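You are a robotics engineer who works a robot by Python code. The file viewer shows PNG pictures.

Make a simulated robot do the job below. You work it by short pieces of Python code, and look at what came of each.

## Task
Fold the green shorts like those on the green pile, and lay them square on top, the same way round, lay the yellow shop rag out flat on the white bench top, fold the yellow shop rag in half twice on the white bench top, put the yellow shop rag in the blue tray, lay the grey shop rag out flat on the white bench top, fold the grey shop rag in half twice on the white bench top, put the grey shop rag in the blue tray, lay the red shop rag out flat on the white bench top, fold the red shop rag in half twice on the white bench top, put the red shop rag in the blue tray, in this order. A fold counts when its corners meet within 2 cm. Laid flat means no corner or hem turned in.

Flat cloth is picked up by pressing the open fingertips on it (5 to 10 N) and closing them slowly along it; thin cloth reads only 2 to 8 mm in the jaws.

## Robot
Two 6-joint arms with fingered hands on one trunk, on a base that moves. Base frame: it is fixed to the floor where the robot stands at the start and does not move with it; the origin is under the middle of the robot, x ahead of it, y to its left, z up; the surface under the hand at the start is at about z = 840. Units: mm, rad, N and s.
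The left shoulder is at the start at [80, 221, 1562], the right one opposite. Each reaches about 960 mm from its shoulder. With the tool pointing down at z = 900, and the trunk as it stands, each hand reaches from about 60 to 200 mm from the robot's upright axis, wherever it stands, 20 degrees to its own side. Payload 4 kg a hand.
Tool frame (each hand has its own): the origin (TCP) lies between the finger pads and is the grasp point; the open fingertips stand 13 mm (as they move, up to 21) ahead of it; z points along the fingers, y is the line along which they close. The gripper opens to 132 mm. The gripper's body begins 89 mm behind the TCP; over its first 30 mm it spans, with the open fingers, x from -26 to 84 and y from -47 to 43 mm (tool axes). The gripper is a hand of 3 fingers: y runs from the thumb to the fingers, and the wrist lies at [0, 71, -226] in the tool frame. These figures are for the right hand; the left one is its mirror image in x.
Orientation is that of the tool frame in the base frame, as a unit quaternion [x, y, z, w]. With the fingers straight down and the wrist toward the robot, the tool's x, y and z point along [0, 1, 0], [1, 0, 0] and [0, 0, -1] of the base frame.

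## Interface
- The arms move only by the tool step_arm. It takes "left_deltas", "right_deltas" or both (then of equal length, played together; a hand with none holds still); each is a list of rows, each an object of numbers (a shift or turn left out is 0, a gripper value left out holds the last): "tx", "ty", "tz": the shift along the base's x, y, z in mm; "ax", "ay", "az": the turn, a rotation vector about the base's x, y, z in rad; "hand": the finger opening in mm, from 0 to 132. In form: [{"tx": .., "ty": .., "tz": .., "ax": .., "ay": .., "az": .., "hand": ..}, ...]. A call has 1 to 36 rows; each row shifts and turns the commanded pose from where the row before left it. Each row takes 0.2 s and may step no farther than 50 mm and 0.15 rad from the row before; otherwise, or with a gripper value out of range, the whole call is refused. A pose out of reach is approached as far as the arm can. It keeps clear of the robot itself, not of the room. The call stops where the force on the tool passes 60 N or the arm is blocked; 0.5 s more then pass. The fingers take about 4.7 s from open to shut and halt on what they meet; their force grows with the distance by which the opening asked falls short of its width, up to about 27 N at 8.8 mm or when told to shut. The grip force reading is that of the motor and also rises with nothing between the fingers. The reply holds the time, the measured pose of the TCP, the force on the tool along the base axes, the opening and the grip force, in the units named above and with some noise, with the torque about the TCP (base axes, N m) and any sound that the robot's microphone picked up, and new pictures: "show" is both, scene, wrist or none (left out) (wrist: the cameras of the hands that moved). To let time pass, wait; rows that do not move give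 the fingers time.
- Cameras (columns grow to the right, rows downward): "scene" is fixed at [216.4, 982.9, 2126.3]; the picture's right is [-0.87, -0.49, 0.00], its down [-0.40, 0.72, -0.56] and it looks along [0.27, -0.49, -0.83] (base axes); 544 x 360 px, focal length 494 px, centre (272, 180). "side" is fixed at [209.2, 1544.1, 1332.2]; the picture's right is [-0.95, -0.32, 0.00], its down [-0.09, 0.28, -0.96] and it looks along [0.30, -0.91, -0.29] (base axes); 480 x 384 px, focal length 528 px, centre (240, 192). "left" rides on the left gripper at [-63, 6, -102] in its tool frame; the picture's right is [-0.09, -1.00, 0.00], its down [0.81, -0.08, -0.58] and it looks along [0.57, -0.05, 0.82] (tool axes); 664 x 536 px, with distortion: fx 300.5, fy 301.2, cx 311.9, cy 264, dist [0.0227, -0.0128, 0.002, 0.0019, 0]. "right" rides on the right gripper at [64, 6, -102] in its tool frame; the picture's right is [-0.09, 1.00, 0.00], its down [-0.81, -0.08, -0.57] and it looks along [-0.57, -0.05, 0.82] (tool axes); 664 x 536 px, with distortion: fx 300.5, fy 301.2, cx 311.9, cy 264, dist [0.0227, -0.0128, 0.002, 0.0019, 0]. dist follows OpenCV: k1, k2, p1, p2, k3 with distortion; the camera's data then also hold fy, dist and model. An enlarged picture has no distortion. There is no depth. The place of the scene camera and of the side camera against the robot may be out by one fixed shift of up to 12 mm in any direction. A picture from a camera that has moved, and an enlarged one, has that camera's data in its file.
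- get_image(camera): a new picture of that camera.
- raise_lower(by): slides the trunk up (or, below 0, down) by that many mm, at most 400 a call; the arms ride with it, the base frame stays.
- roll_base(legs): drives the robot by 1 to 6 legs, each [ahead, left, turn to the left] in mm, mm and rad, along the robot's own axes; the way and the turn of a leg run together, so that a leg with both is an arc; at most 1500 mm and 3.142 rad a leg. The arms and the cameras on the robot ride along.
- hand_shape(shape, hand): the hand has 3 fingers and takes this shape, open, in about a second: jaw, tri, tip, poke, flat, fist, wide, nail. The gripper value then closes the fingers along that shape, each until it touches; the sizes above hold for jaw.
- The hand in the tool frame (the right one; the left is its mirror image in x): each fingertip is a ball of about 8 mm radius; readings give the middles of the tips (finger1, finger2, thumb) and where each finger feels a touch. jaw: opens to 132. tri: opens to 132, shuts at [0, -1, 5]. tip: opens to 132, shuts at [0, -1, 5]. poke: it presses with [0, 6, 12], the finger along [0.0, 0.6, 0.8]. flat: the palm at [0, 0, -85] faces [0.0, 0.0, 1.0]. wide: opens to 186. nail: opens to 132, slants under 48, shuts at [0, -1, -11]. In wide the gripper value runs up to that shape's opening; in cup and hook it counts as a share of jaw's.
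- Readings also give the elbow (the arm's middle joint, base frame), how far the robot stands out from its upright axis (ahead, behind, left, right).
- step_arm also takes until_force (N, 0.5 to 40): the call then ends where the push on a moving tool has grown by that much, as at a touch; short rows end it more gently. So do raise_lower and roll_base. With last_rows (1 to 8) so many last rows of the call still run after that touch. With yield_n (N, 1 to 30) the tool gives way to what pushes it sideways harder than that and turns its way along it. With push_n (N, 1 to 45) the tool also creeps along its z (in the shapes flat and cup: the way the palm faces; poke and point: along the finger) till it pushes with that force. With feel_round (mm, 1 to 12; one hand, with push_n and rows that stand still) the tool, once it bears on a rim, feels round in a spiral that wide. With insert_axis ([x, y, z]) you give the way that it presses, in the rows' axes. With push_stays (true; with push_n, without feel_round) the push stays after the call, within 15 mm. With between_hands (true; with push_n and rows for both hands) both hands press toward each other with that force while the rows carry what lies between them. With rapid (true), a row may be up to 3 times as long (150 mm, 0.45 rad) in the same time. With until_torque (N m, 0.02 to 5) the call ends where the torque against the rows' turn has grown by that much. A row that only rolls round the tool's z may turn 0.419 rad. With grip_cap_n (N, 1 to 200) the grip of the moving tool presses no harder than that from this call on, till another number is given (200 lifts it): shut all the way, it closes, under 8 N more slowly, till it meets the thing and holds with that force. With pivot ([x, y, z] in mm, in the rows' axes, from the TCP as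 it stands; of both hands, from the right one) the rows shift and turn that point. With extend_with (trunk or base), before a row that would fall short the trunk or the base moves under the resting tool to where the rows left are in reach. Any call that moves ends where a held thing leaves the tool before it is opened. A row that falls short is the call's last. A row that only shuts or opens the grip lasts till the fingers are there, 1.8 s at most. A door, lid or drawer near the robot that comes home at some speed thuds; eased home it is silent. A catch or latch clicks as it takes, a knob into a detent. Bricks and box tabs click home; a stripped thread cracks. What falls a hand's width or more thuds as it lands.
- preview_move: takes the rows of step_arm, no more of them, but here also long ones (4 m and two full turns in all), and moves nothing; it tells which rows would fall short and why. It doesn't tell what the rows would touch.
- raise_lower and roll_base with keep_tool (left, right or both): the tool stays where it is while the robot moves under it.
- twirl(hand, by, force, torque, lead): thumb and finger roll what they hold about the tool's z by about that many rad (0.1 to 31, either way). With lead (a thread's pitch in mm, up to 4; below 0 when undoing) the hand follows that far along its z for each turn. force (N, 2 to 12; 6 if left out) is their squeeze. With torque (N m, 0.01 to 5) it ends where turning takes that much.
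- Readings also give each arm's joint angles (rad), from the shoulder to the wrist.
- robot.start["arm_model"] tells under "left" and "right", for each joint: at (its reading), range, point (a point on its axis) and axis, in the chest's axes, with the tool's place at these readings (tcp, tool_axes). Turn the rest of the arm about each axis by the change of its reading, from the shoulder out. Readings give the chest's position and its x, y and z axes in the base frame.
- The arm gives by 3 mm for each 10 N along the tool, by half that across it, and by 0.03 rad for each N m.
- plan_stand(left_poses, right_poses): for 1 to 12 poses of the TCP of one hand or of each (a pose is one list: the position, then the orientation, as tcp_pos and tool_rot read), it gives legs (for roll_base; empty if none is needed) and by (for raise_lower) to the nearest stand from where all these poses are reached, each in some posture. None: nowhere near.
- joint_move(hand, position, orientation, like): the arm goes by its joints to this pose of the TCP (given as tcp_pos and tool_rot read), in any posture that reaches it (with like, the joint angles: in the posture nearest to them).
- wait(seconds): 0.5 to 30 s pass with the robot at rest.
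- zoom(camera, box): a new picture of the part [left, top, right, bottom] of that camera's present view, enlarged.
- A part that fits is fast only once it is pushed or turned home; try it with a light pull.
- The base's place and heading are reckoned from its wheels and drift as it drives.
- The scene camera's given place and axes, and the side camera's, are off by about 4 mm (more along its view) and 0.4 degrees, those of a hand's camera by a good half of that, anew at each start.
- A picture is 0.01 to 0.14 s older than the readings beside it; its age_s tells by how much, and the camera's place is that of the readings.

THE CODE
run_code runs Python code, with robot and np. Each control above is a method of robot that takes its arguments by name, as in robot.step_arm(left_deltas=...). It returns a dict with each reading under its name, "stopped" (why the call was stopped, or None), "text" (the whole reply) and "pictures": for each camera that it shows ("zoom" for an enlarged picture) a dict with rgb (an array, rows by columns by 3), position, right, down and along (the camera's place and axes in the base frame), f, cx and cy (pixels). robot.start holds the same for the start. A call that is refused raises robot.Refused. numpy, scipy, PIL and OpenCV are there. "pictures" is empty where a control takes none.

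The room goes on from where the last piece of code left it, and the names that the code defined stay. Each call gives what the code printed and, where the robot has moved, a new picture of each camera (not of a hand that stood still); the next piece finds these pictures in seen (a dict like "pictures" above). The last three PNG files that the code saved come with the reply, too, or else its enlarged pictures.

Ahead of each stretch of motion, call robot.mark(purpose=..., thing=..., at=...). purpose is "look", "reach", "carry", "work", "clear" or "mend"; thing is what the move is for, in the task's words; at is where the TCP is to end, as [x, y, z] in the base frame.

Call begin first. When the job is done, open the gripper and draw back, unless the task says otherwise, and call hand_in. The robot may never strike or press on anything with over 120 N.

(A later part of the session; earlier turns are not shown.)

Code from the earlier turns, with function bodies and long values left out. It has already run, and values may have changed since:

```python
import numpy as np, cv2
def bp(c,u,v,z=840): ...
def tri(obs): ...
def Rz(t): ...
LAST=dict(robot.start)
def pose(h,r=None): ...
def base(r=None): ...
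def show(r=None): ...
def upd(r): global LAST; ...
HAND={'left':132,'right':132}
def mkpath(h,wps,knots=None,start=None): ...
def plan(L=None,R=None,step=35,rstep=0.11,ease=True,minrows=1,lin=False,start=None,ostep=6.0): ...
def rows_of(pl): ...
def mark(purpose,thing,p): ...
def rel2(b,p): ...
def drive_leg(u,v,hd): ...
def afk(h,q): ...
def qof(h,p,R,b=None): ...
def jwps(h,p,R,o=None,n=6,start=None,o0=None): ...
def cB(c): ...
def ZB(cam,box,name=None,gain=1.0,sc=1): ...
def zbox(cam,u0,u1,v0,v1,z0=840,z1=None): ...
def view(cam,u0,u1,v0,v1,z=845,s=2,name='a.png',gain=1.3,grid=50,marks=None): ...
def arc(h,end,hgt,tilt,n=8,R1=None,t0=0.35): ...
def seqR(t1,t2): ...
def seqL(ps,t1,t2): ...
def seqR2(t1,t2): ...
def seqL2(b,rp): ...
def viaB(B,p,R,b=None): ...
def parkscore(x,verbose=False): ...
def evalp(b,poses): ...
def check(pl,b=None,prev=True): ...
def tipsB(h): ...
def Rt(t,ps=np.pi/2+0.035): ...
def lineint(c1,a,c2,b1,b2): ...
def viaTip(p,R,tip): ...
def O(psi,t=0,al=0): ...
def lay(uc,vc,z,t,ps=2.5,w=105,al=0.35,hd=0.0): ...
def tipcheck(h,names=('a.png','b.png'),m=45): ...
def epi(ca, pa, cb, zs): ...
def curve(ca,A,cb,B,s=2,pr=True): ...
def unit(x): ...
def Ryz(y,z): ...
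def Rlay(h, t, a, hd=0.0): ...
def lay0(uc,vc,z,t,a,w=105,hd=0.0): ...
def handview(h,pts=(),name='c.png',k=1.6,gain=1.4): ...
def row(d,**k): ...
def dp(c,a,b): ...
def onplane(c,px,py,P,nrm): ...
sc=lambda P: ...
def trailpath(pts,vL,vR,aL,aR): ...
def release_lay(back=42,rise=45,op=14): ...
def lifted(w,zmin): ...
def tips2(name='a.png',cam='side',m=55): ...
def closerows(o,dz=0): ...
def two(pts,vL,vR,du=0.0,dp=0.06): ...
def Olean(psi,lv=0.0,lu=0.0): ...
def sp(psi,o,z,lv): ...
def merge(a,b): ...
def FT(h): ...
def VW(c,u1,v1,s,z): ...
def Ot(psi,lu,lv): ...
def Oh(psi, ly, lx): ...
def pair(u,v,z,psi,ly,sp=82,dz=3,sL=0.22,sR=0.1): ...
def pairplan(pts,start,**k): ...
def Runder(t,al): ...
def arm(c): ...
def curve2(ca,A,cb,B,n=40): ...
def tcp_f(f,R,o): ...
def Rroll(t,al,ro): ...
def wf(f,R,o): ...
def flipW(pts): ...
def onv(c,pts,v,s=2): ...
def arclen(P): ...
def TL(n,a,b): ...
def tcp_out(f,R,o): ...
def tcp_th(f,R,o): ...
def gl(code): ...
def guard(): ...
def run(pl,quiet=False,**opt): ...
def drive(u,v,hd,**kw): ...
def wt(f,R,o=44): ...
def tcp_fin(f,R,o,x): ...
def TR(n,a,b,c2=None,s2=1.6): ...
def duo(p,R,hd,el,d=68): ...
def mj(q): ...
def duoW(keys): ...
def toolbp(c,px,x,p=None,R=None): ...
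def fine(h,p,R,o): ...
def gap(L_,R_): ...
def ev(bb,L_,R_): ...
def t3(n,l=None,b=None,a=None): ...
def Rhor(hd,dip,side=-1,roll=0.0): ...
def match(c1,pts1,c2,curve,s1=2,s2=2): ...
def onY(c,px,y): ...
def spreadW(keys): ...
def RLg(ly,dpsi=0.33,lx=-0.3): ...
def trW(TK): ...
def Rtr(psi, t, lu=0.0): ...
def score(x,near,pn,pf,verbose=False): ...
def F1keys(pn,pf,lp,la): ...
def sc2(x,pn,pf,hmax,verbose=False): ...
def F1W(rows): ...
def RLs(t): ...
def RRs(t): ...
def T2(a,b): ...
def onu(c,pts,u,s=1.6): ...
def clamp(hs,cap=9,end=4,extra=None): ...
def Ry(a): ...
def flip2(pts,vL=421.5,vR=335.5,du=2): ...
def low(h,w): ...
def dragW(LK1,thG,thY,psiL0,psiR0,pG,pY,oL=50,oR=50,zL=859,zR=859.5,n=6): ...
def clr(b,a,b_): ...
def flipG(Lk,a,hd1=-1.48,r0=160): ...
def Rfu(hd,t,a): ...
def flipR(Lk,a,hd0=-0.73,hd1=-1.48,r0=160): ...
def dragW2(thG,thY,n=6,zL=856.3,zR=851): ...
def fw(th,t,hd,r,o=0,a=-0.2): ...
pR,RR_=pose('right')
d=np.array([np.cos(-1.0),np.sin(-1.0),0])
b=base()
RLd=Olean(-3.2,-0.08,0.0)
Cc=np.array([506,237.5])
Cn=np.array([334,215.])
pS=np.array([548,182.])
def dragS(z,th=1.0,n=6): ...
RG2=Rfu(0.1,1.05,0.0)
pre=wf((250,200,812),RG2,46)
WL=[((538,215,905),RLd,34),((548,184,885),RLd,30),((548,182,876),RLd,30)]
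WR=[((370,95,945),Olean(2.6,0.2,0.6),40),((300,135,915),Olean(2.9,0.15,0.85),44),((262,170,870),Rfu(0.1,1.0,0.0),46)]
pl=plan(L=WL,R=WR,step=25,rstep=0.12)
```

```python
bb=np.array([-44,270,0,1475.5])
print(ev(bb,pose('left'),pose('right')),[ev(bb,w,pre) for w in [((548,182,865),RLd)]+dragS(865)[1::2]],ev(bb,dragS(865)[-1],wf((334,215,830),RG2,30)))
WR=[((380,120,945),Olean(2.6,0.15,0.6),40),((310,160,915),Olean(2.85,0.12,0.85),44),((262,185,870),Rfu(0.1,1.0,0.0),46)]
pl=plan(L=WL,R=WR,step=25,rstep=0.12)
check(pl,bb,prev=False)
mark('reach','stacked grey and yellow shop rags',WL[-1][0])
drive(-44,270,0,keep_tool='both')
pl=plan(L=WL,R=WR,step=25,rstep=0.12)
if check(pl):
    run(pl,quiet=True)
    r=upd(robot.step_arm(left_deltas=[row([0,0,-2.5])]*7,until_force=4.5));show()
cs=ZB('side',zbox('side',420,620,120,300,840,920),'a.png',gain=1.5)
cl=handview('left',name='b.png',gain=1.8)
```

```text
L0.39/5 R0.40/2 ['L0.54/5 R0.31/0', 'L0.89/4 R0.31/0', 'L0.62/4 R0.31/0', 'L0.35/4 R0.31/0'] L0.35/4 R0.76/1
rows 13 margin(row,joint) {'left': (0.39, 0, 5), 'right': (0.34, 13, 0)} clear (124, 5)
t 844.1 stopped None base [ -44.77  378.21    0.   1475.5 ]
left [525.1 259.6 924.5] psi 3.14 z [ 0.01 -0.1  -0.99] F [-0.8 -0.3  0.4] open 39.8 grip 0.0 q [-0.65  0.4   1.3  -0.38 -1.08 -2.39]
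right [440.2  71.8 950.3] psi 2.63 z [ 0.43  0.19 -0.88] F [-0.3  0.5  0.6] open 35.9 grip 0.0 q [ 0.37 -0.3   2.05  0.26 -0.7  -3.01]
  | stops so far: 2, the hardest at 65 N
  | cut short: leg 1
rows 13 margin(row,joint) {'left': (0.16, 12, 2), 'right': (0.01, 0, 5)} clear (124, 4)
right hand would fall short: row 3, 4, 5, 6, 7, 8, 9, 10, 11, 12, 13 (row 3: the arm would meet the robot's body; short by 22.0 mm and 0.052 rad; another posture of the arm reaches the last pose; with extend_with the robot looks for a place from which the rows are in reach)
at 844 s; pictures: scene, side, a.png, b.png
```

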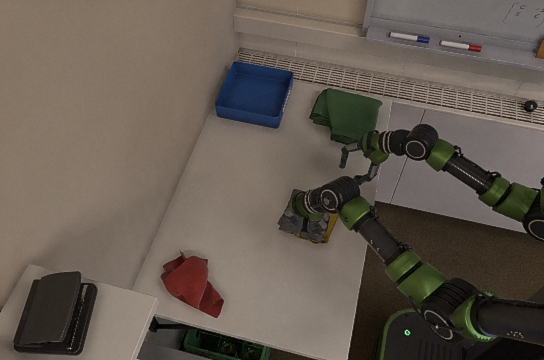

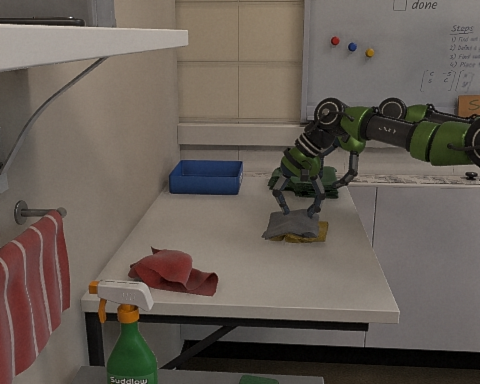

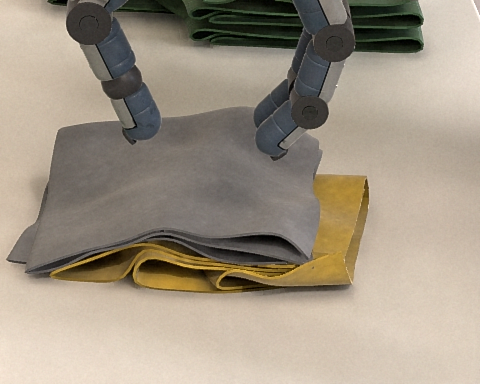

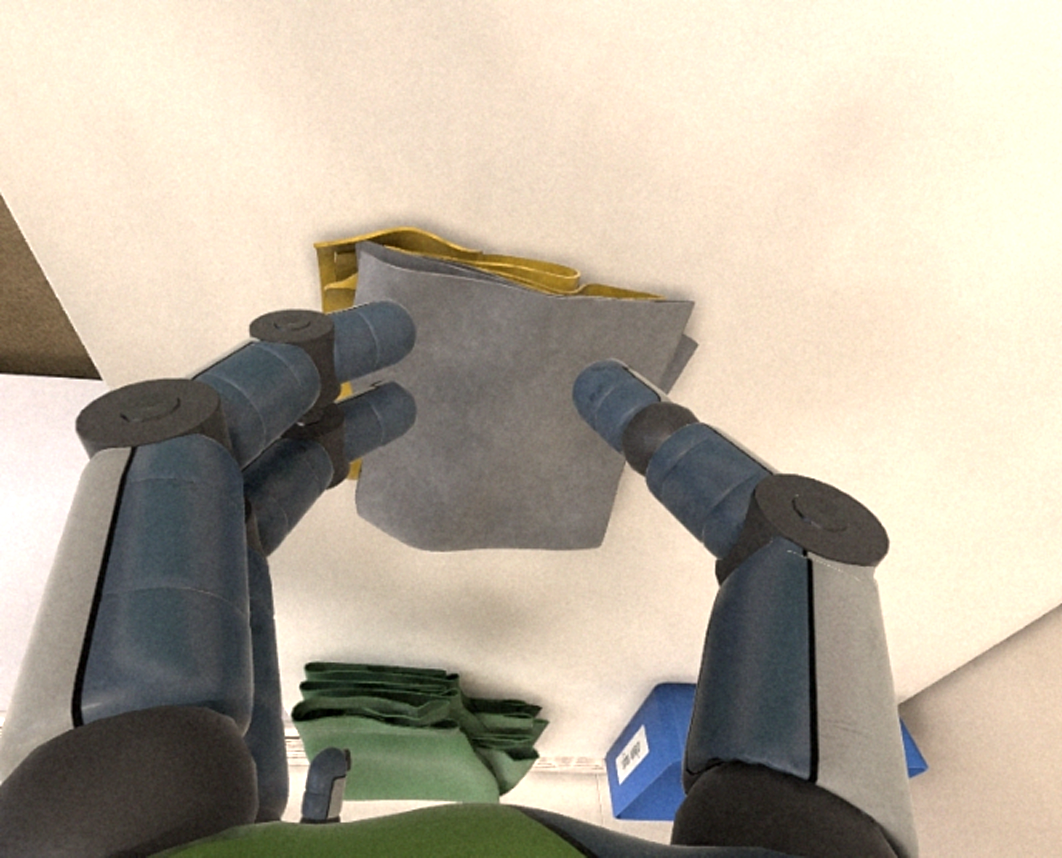

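```python
drive(-44,298,0)
WL=[((540,181,905),RLd,34),((548,182,885),RLd,30),((548,182,876),RLd,30)]
WR=[((400,90,945),Olean(2.6,0.15,0.55),40),((315,160,915),Olean(2.85,0.12,0.85),44),((262,185,870),Rfu(0.1,1.0,0.0),46)]
pl=plan(L=WL,R=WR,step=25,rstep=0.12)
if check(pl):
    run(pl,quiet=True)
    r=upd(robot.step_arm(left_deltas=[row([0,0,-2.5])]*7,until_force=4.5));show()
cs=ZB('side',zbox('side',420,620,120,300,840,920),'a.png',gain=1.5)
cl=handview('left',name='b.png',gain=1.8)
```

```text
t 846.0 stopped None base [ -44.61  298.55   -0.   1475.5 ]
left [525.1 178.8 924.7] psi 3.14 z [ 0.   -0.1  -0.99] F [-0.6 -0.2 -0.4] open 39.8 grip 0.1 q [-0.65  0.4   1.3  -0.38 -1.08 -2.39]
right [440.   -8.8 951. ] psi 2.63 z [ 0.43  0.19 -0.88] F [0.1 0.5 0.9] open 35.9 grip 0.1 q [ 0.36 -0.3   2.05  0.26 -0.7  -3.01]
  | stops so far: 2, the hardest at 65 N
rows 15 margin(row,joint) {'left': (0.56, 6, 5), 'right': (0.0, 0, 5)} clear (106, 5)
every row is in reach
t 851.7 stopped stopped in row 7 (left hand): the force on the tool changed by as much as was asked; the commanded pose now lies on the row's line, as far along as the tool got base [ -44.71  296.93   -0.   1475.5 ]
left [548.2 181.  862.6] psi 3.09 z [-0.   -0.08 -1.  ] F [-0.3 -0.2  3.3] open 29.2 grip 0.1 q [-0.62  0.48  0.99 -0.39 -0.86 -2.39]
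right [262.4 183.8 870.4] psi -3.05 z [ 0.84  0.08 -0.54] F [-0.   2.   1.5] open 44.9 grip 0.0 q [-1.56 -0.61  1.62 -1.74 -1.55 -1.  ]
  | left joints allow a turn about the tool's z of: [0.349, -1.047]
  | stops so far: 2, the hardest at 65 N
  | stopped in row 7 (left hand): the force on the tool changed by as much as was asked; the commanded pose now lies on the row's line, as far along as the tool got
at 852 s; pictures: scene, right, left, side, a.png, b.png
```

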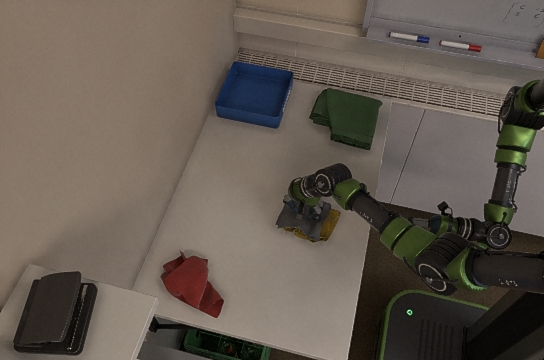

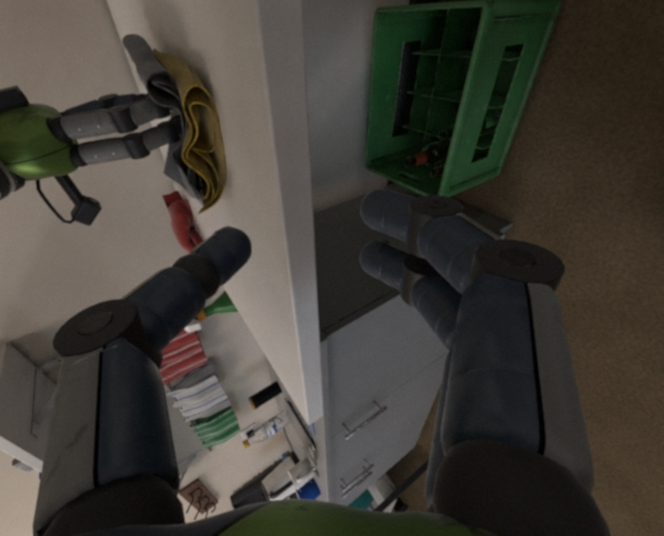

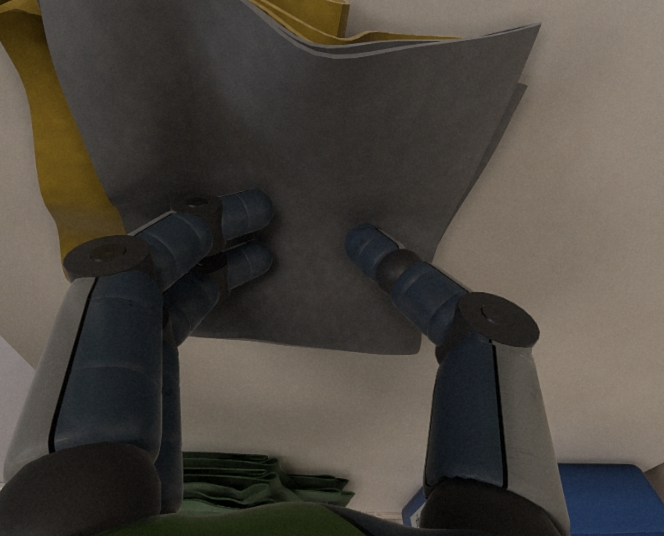

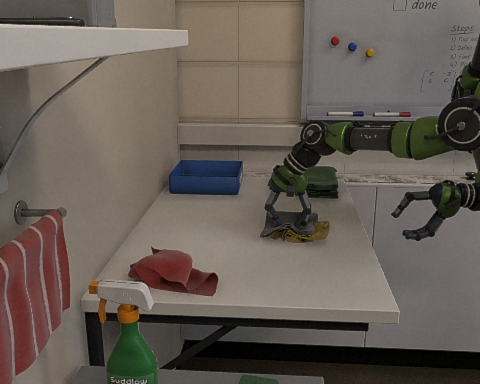

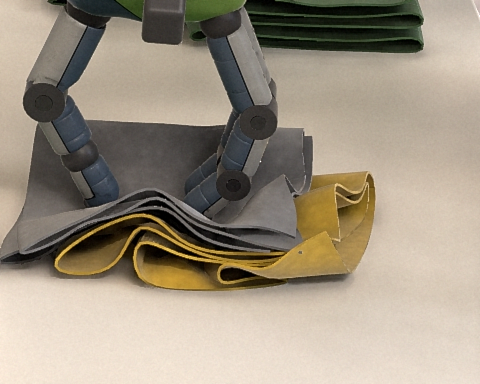

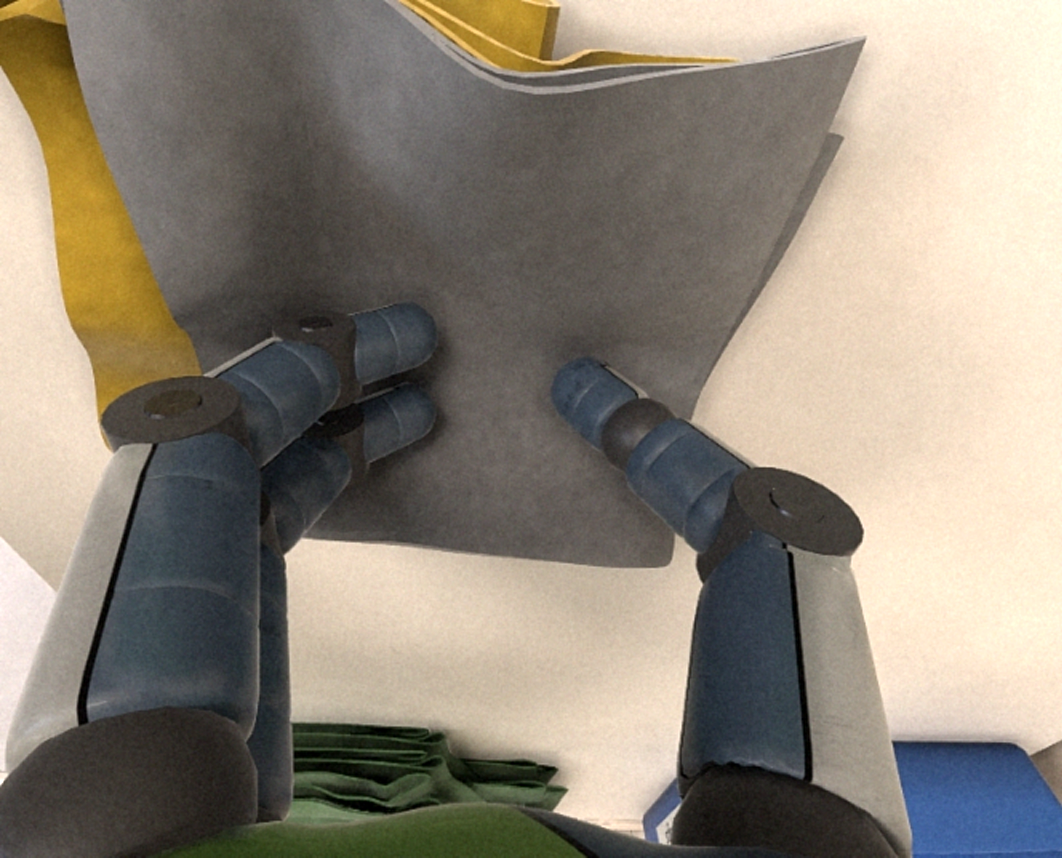

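```python
z0=pose('left')[0][2]-0.8
DL=dragS(z0)
WR=[wf((248,205,815),RG2,48)]*len(DL)
pR,RR_=pose('right')
WR=[(pR+(WR[-1][0]-pR)*s,RG2,46) for s in np.linspace(0,1,len(DL)+1)[1:]]
mark('carry','stacked grey and yellow shop rags',DL[-1][0])
pl=plan(L=DL,R=WR,step=14,rstep=0.09)
if check(pl):
    run(pl)
    pL,RL_=pose('left')
    mark('clear','stacked grey and yellow shop rags',(450,340,950))
    pl=plan(L=[(pL+[0,0,25],RL_,30),((425,265,925),Olean(-2.4,-0.1,0.05),30),((450,345,955),Olean(-2.7,-0.15,0.1),30)],step=28)
    if check(pl): run(pl,quiet=True)
c1=handview('right',name='a.png',gain=1.8)
c5=ZB('scene',zbox('scene',250,500,100,330,830,880),'b.png',gain=1.8)
cs=ZB('side',zbox('side',240,480,130,300,800,900),'c.png',gain=1.5)
```

```text
rows 14 margin(row,joint) {'left': (0.35, 14, 4), 'right': (0.3, 12, 0)} clear (98, 14)
every row is in reach
t 856.2 stopped None base [ -45.2   297.05   -0.   1475.5 ]
left [403.1 220.7 862. ] psi -2.2 z [-0.   -0.04 -1.  ] F [-0.2  0.1  0.5] open 28.3 grip 0.0 q [-0.81  0.26  1.33 -0.66 -1.68 -1.42]
right [259.3 207.1 846.5] psi -3.04 z [ 0.86  0.09 -0.5 ] F [-0.2  1.9  1.8] open 44.9 grip 0.0 q [-1.61 -0.5   1.45 -1.75 -1.62 -0.95]
  | left joints allow a turn about the tool's z of: [1.396, -0.698]
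  | right joints allow a turn about the tool's z of: [4.363, -1.396]
  | stops so far: 2, the hardest at 65 N
rows 9 margin(row,joint) {'left': (0.28, 2, 4)} clear (99, 0)
every row is in reach
at 858 s; pictures: scene, right, left, side, a.png, b.png, c.png
```

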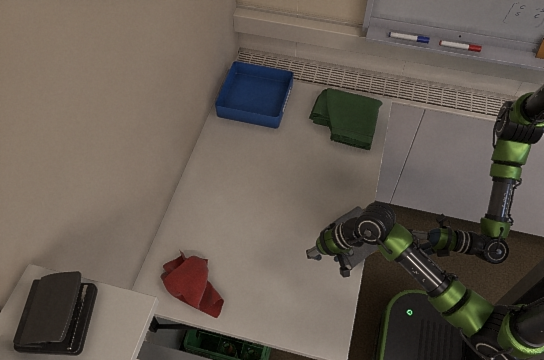

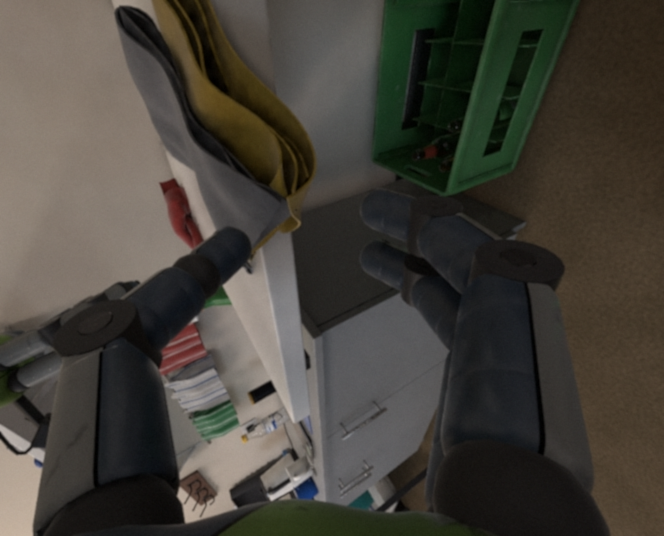

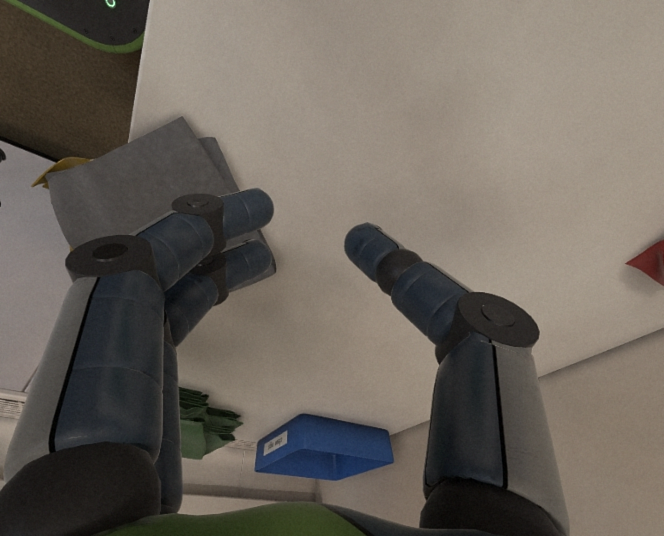

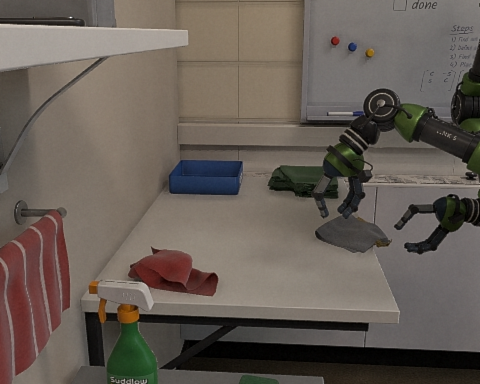

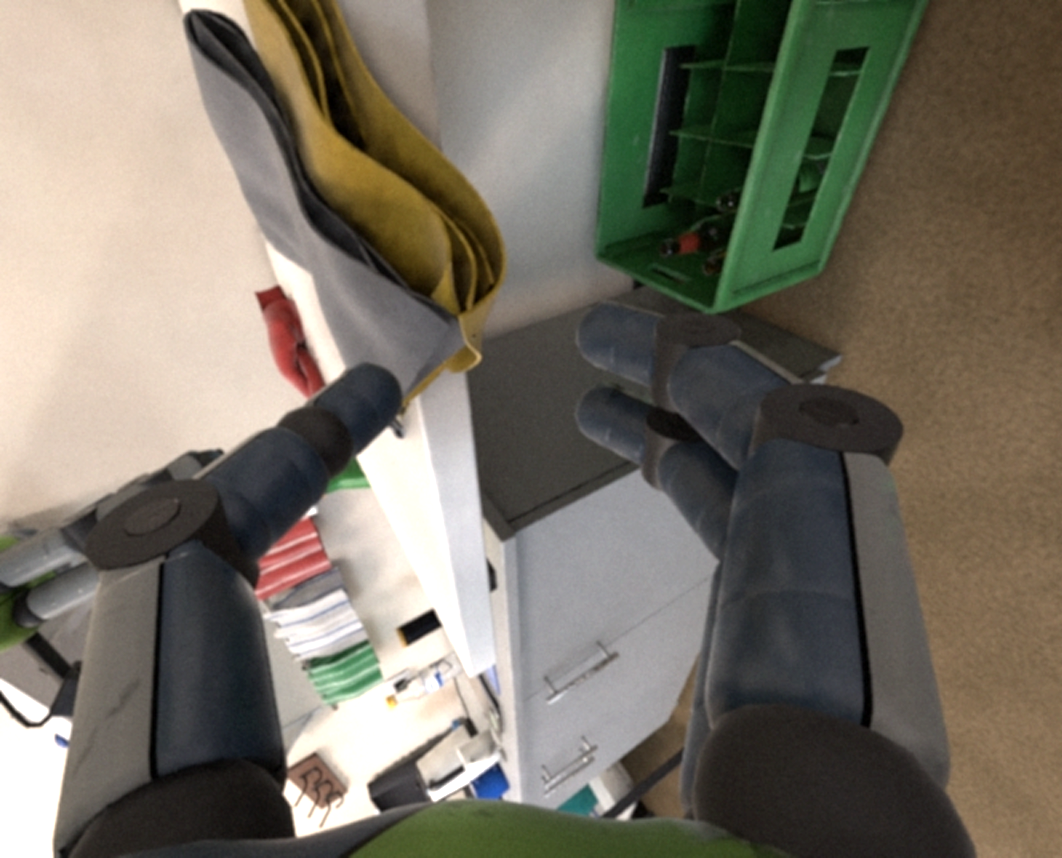

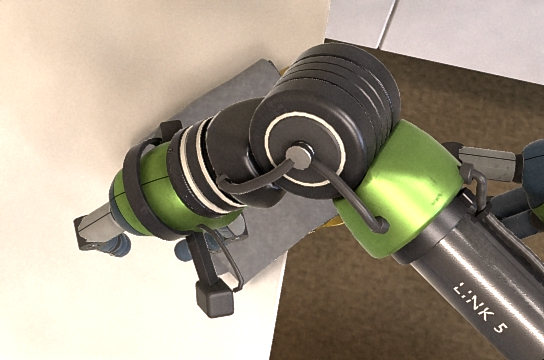

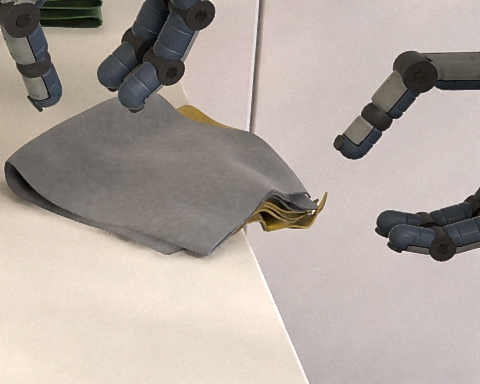

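```python
c1=ZB('right',[190,110,340,250],'a.png',gain=2.6)
cl=ZB('left',[10,110,170,260],'b.png',gain=2.0)
cs=ZB('side',zbox('side',285,365,180,240,815,860),'c.png',gain=1.7,sc=2)
```

```text
at 858 s; pictures: a.png, b.png, c.png
```

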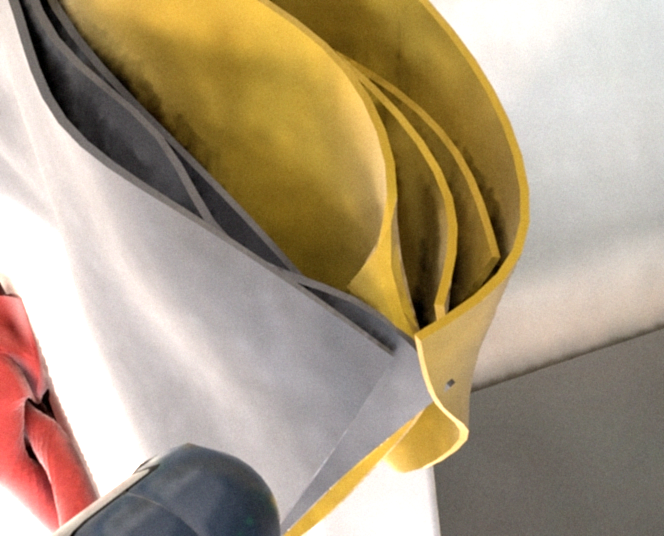

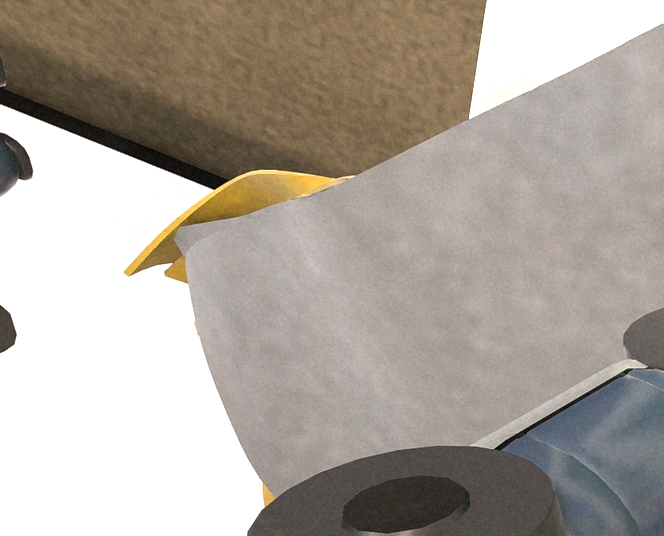

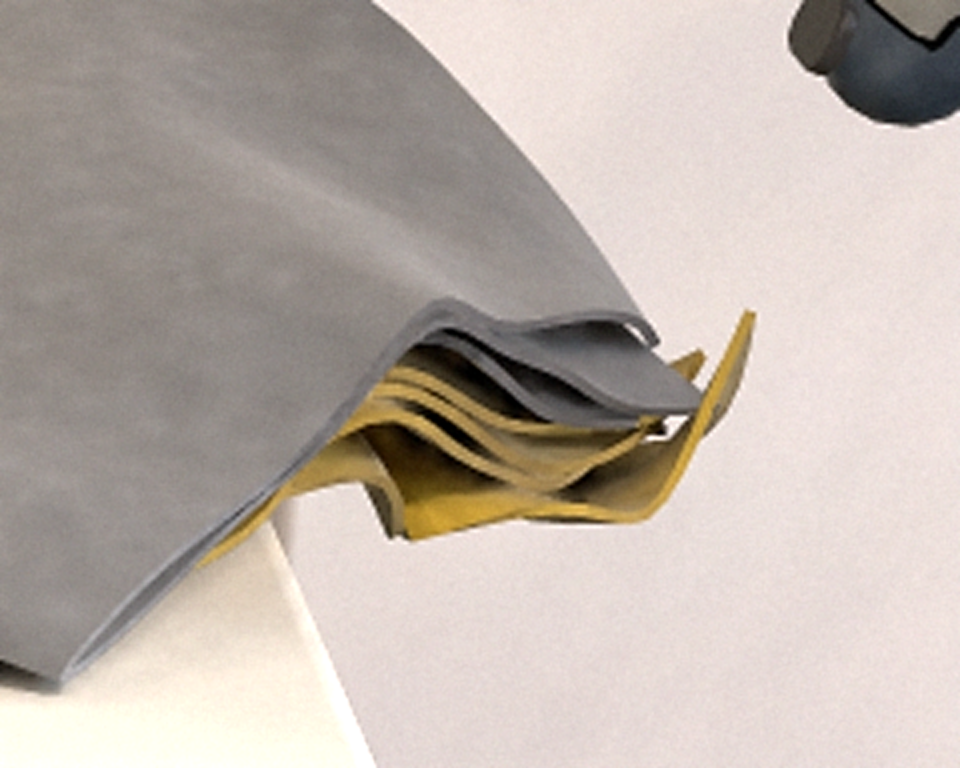

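```python
csa=arm(cs)
print('Atip',tri([(c1,418,335),(cl,127,275)]),tri([(c1,418,335),(csa,376,156)]))
print('link',tri([(c1,428,385),(cl,176,232)]))
print('Qp',tri([(c1,393,350),(cl,187,252)]),tri([(c1,393,350),(csa,328,171)]))
print('low',tri([(c1,527,215),(csa,322,260)]),tri([(c1,415,470),(csa,205,270)]),tri([(c1,467,432),(cl,258,172)]))
c0=cB(seen['left']);print('left side corner',bp(c0,182,117,848),bp(c0,213,137,845),'centre',bp(c0,276,268,850),'edge',bp(c0,128,143,841),bp(c0,149,5,841))
```

```text
Atip (array([290.3, 202.5, 840. ]), [2.3, 2.3]) (array([291. , 200.9, 840.6]), [0.6, 0.6])
link (array([297.6, 214.8, 835.7]), [2.9, 2.9])
Qp (array([300.9, 211.3, 838. ]), [4.0, 4.0]) (array([302. , 208. , 839.7]), [0.4, 0.4])
low (array([300.5, 196. , 817. ]), [2.9, 2.9]) (array([330.9, 245.5, 829.5]), [2.9, 2.9]) (array([307.6, 230.8, 825.9]), [2.6, 2.6])
left side corner [375.6 316.5 848. ] [395.4 312.6 845. ] centre [482.7 226.4 850. ] edge [347.3 277.8 841. ] [346.8 359.4 841. ]
at 858 s; pictures: none, as the robot has not moved
```

```python
THING='stacked grey and yellow shop rags'
WR=[wf((275,208,804),RG2,56),wf((312,211,806),RG2,58),wf((330,213,815),RG2,52),wf((333,213,826),RG2,40),wf((333,213,833),RG2,30)]
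mark('reach',THING,WR[-1][0])
pl=plan(R=WR,step=12,rstep=0.1,ostep=5)
if check(pl): run(pl)
c1=handview('right',name='a.png',gain=2.0)
cs=ZB('side',zbox('side',275,400,170,260,810,890),'b.png',gain=1.7)
cl=ZB('left',[0,90,200,270],'c.png',gain=2.0)
```

```text
rows 14 margin(row,joint) {'right': (0.3, 0, 0)} clear (149, 12)
every row is in reach
t 862.1 stopped None base [ -45.41  297.83   -0.   1475.5 ]
left [450.3 345.3 953.9] psi -2.7 z [ 0.1  -0.15 -0.98] F [-0.2 -0.1 -0.3] open 28.3 grip 0.1 q [-0.48 -0.01  1.91 -0.48 -1.32 -2.18]
right [340.7 213.5 855.7] psi -3.05 z [ 0.87  0.09 -0.49] F [-0.   2.   1.3] open 30.4 grip 0.1 q [-0.97 -0.46  1.46 -2.15 -1.12 -0.8 ]
  | right joints allow a turn about the tool's z of: [5.061, -0.524]
  | stops so far: 2, the hardest at 65 N
at 862 s; pictures: scene, right, side, a.png, b.png, c.png
```

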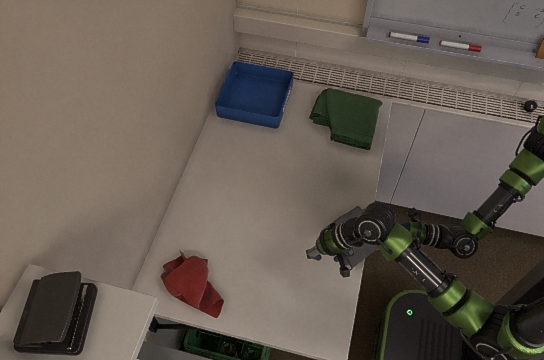

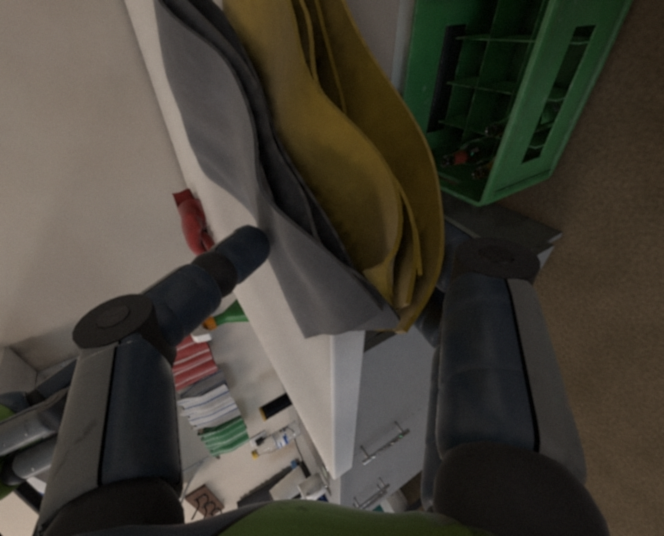

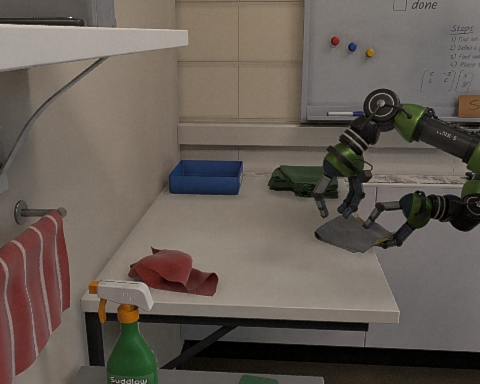

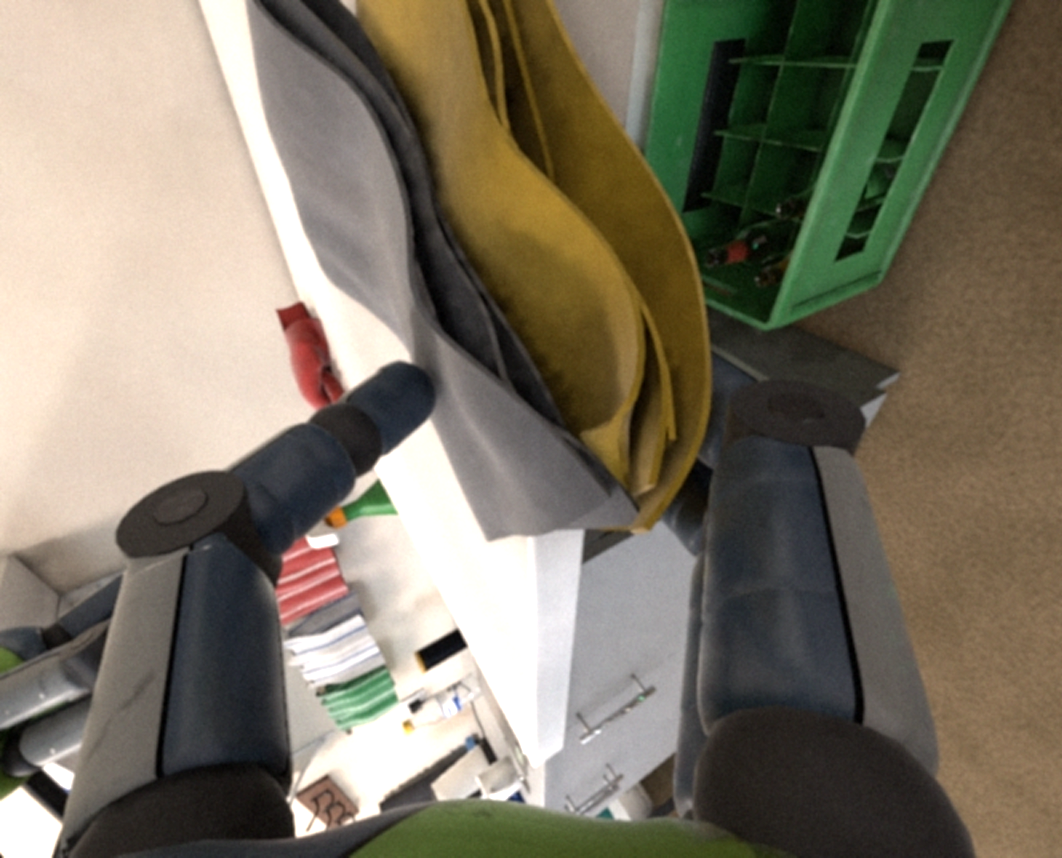

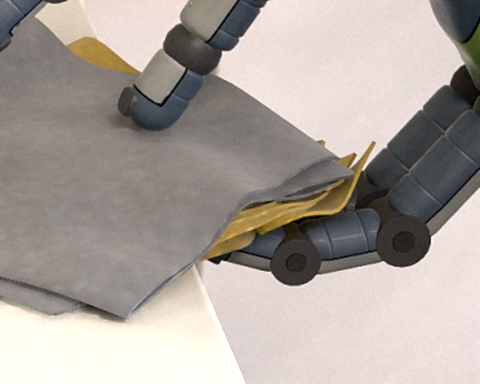

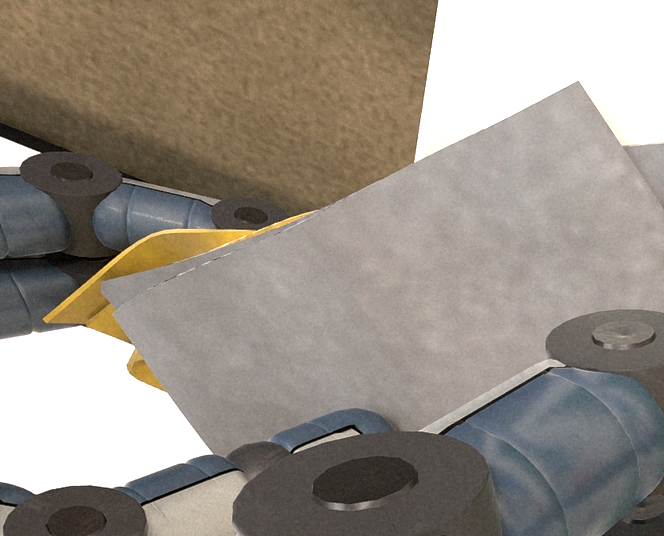

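```python
r=clamp(['right'],10,13,{'right':[0,0,3]});show()
c1=handview('right',name='a.png',gain=2.0)
cs=ZB('side',zbox('side',275,400,170,260,810,890),'b.png',gain=1.7)
c2=ZB('right',[250,180,420,380],'c.png',gain=2.6)
```

```text
t 864.7 stopped None base [ -45.7   297.91   -0.   1475.5 ]
left [450.1 345.4 953.9] psi -2.7 z [ 0.1  -0.15 -0.98] F [-0.3 -0.  -0.6] open 28.3 grip 0.1 q [-0.48 -0.01  1.91 -0.48 -1.32 -2.18]
right [335.1 213.4 851. ] psi -3.05 z [ 0.87  0.09 -0.49] F [-1.4  2.2  2.2] open 0.0 grip 4.6 q [-1.01 -0.45  1.44 -2.13 -1.15 -0.8 ]
  | right_touch: [[16.2, 6.6, 16.1], -, -]
  | right joints allow a turn about the tool's z of: [5.061, -0.698]
  | stops so far: 2, the hardest at 65 N
at 865 s; pictures: scene, right, side, a.png, b.png, c.png
```

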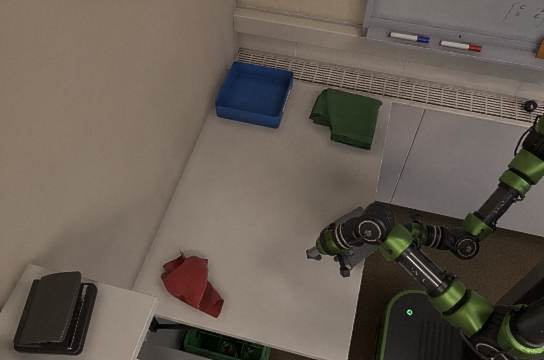

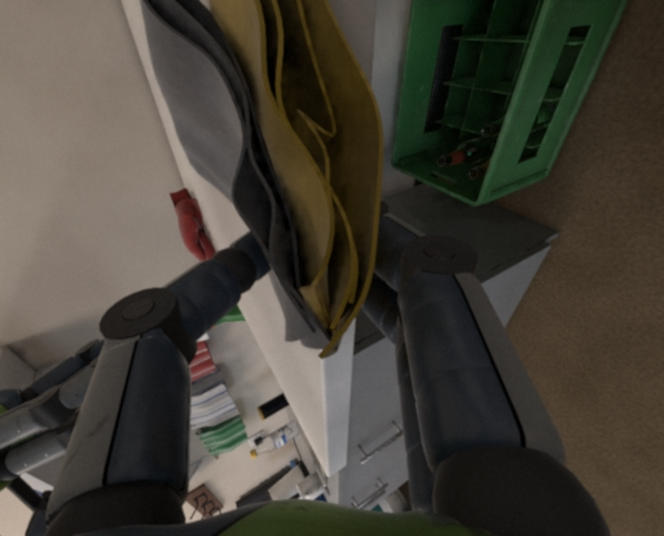

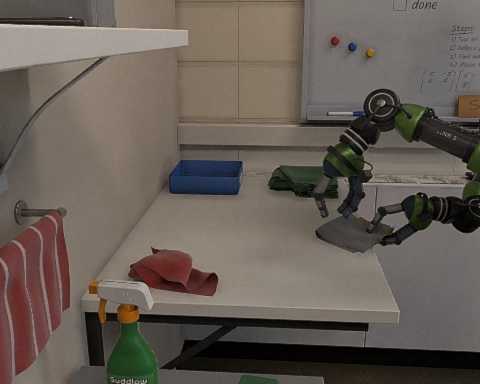

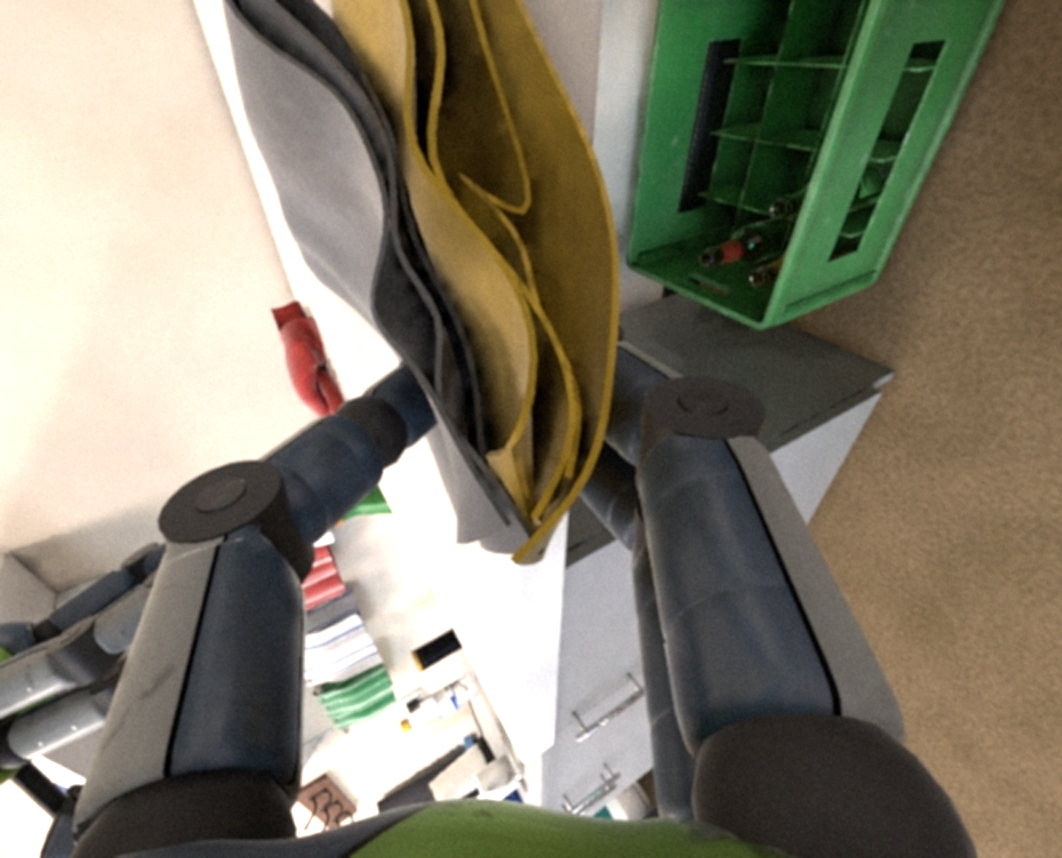

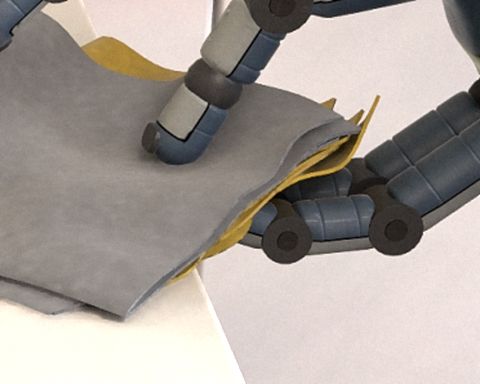

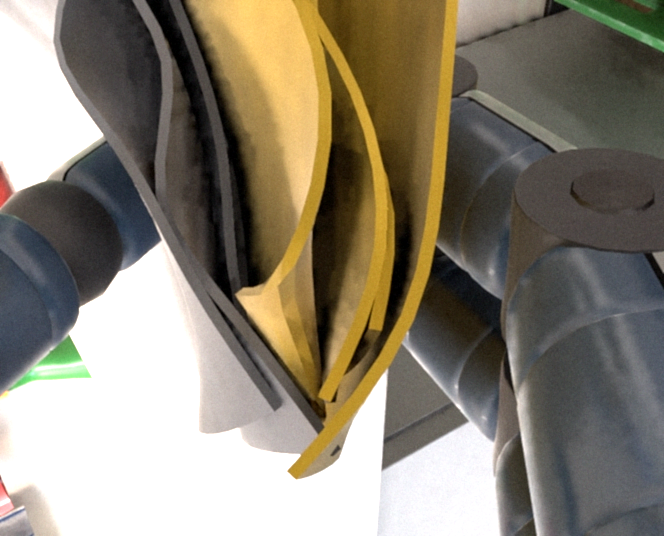

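```python
print(LAST['text'][:1500]);print(tipsB('right').round(1))
r=upd(robot.wait(seconds=0.5));show();print(LAST['right_fingertips'])
c2=ZB('right',[230,60,420,300],'a.png',gain=2.8)
cl=ZB('left',[20,130,150,260],'b.png',gain=2.0)
cs=ZB('side',zbox('side',305,375,195,235,825,870),'c.png',gain=1.7,sc=2)
```

```text
time: 864.7
left_tcp_pos: [353.8, 449.2, 953.9]
left_tool_rot: [0.902, -0.423, 0.087, 0.026]
left_wrist_force: [-0.3, -0.1, -0.6]
left_torque: [0.02, -0.06, -0.01]
left_opening: 28.3
left_gripper_force: 0.1
left_shape: jaw
left_fingertips: [[-12.8, 23.1, 5.4], [12.4, 22.9, 4.5], [-0.2, -23.5, 4.7]]
left_joint angles: [-0.475, -0.009, 0.0, 1.908, -0.476, -1.321, -2.178]
left_elbow: [-60.0, 506.0, 1100.0]
right_tcp_pos: [275.4, 292.7, 851.0]
right_tool_rot: [0.708, -0.495, 0.287, -0.413]
right_wrist_force: [-1.9, 1.8, 2.2]
right_torque: [0.01, 0.36, -0.48]
right_opening: 0.0
right_gripper_force: 4.6
right_shape: jaw
right_fingertips: [[11.6, 6.7, 6.9], [-11.8, 8.4, 7.2], [-0.6, -16.9, 5.5]]
right_touch: [[16.2, 6.6, 16.1], -, -]
right_joint angles: [-1.007, -0.454, 0.0, 1.438, -2.131, -1.154, -0.799]
right_elbow: [-24.0, -38.0, 1122.0]
right joints allow a turn about the tool's z of: [5.061, -0.698]
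trunk travel left (down, up): [-728.0, 112.0]
robot x, y, heading: [-117.6, 278.8, 0.248]
stands out: [560.0, 290.0, 320.0, 420.0]
chest position: [-114.5, 279.7, 1475.5]
chest axes: [[0.9687, 0.2481, -0.0009], [-0.2481, 0.9687, 0.0003], [0.0009, -0.0001, 1.0]]
stops so far: 2, the hardest at 65 N
[[339.  202.1 841.7]
 [336.1 225.3 840.2]
 [348.1 215.2 863. ]]
t 865.8 stopped None base [ -45.7   297.91   -0.   1475.5 ]
left [450.1 345.4 953.9] psi -2.7 z [ 0.1  -0.15 -0.98] F [ 0.4 -0.2 -0.5] open 28.3 grip 0.0 q [-0.48 -0.01  1.91 -0.48 -1.32 -2.18]
right [335.3 213.4 851.2] psi -3.05 z [ 0.87  0.09 -0.49] F [-1.3  2.4  2.3] open 0.2 grip 10.3 q [-1.01 -0.45  1.44 -2.13 -1.15 -0.8 ]
  | right_touch: [[15.5, 4.8, 15.2], -, -]
  | stops so far: 2, the hardest at 65 N
[[12.0, 5.3, 6.3], [-12.0, 7.0, 5.9], [0.6, -16.8, 5.1]]
at 866 s; pictures: scene, side, a.png, b.png, c.png
```

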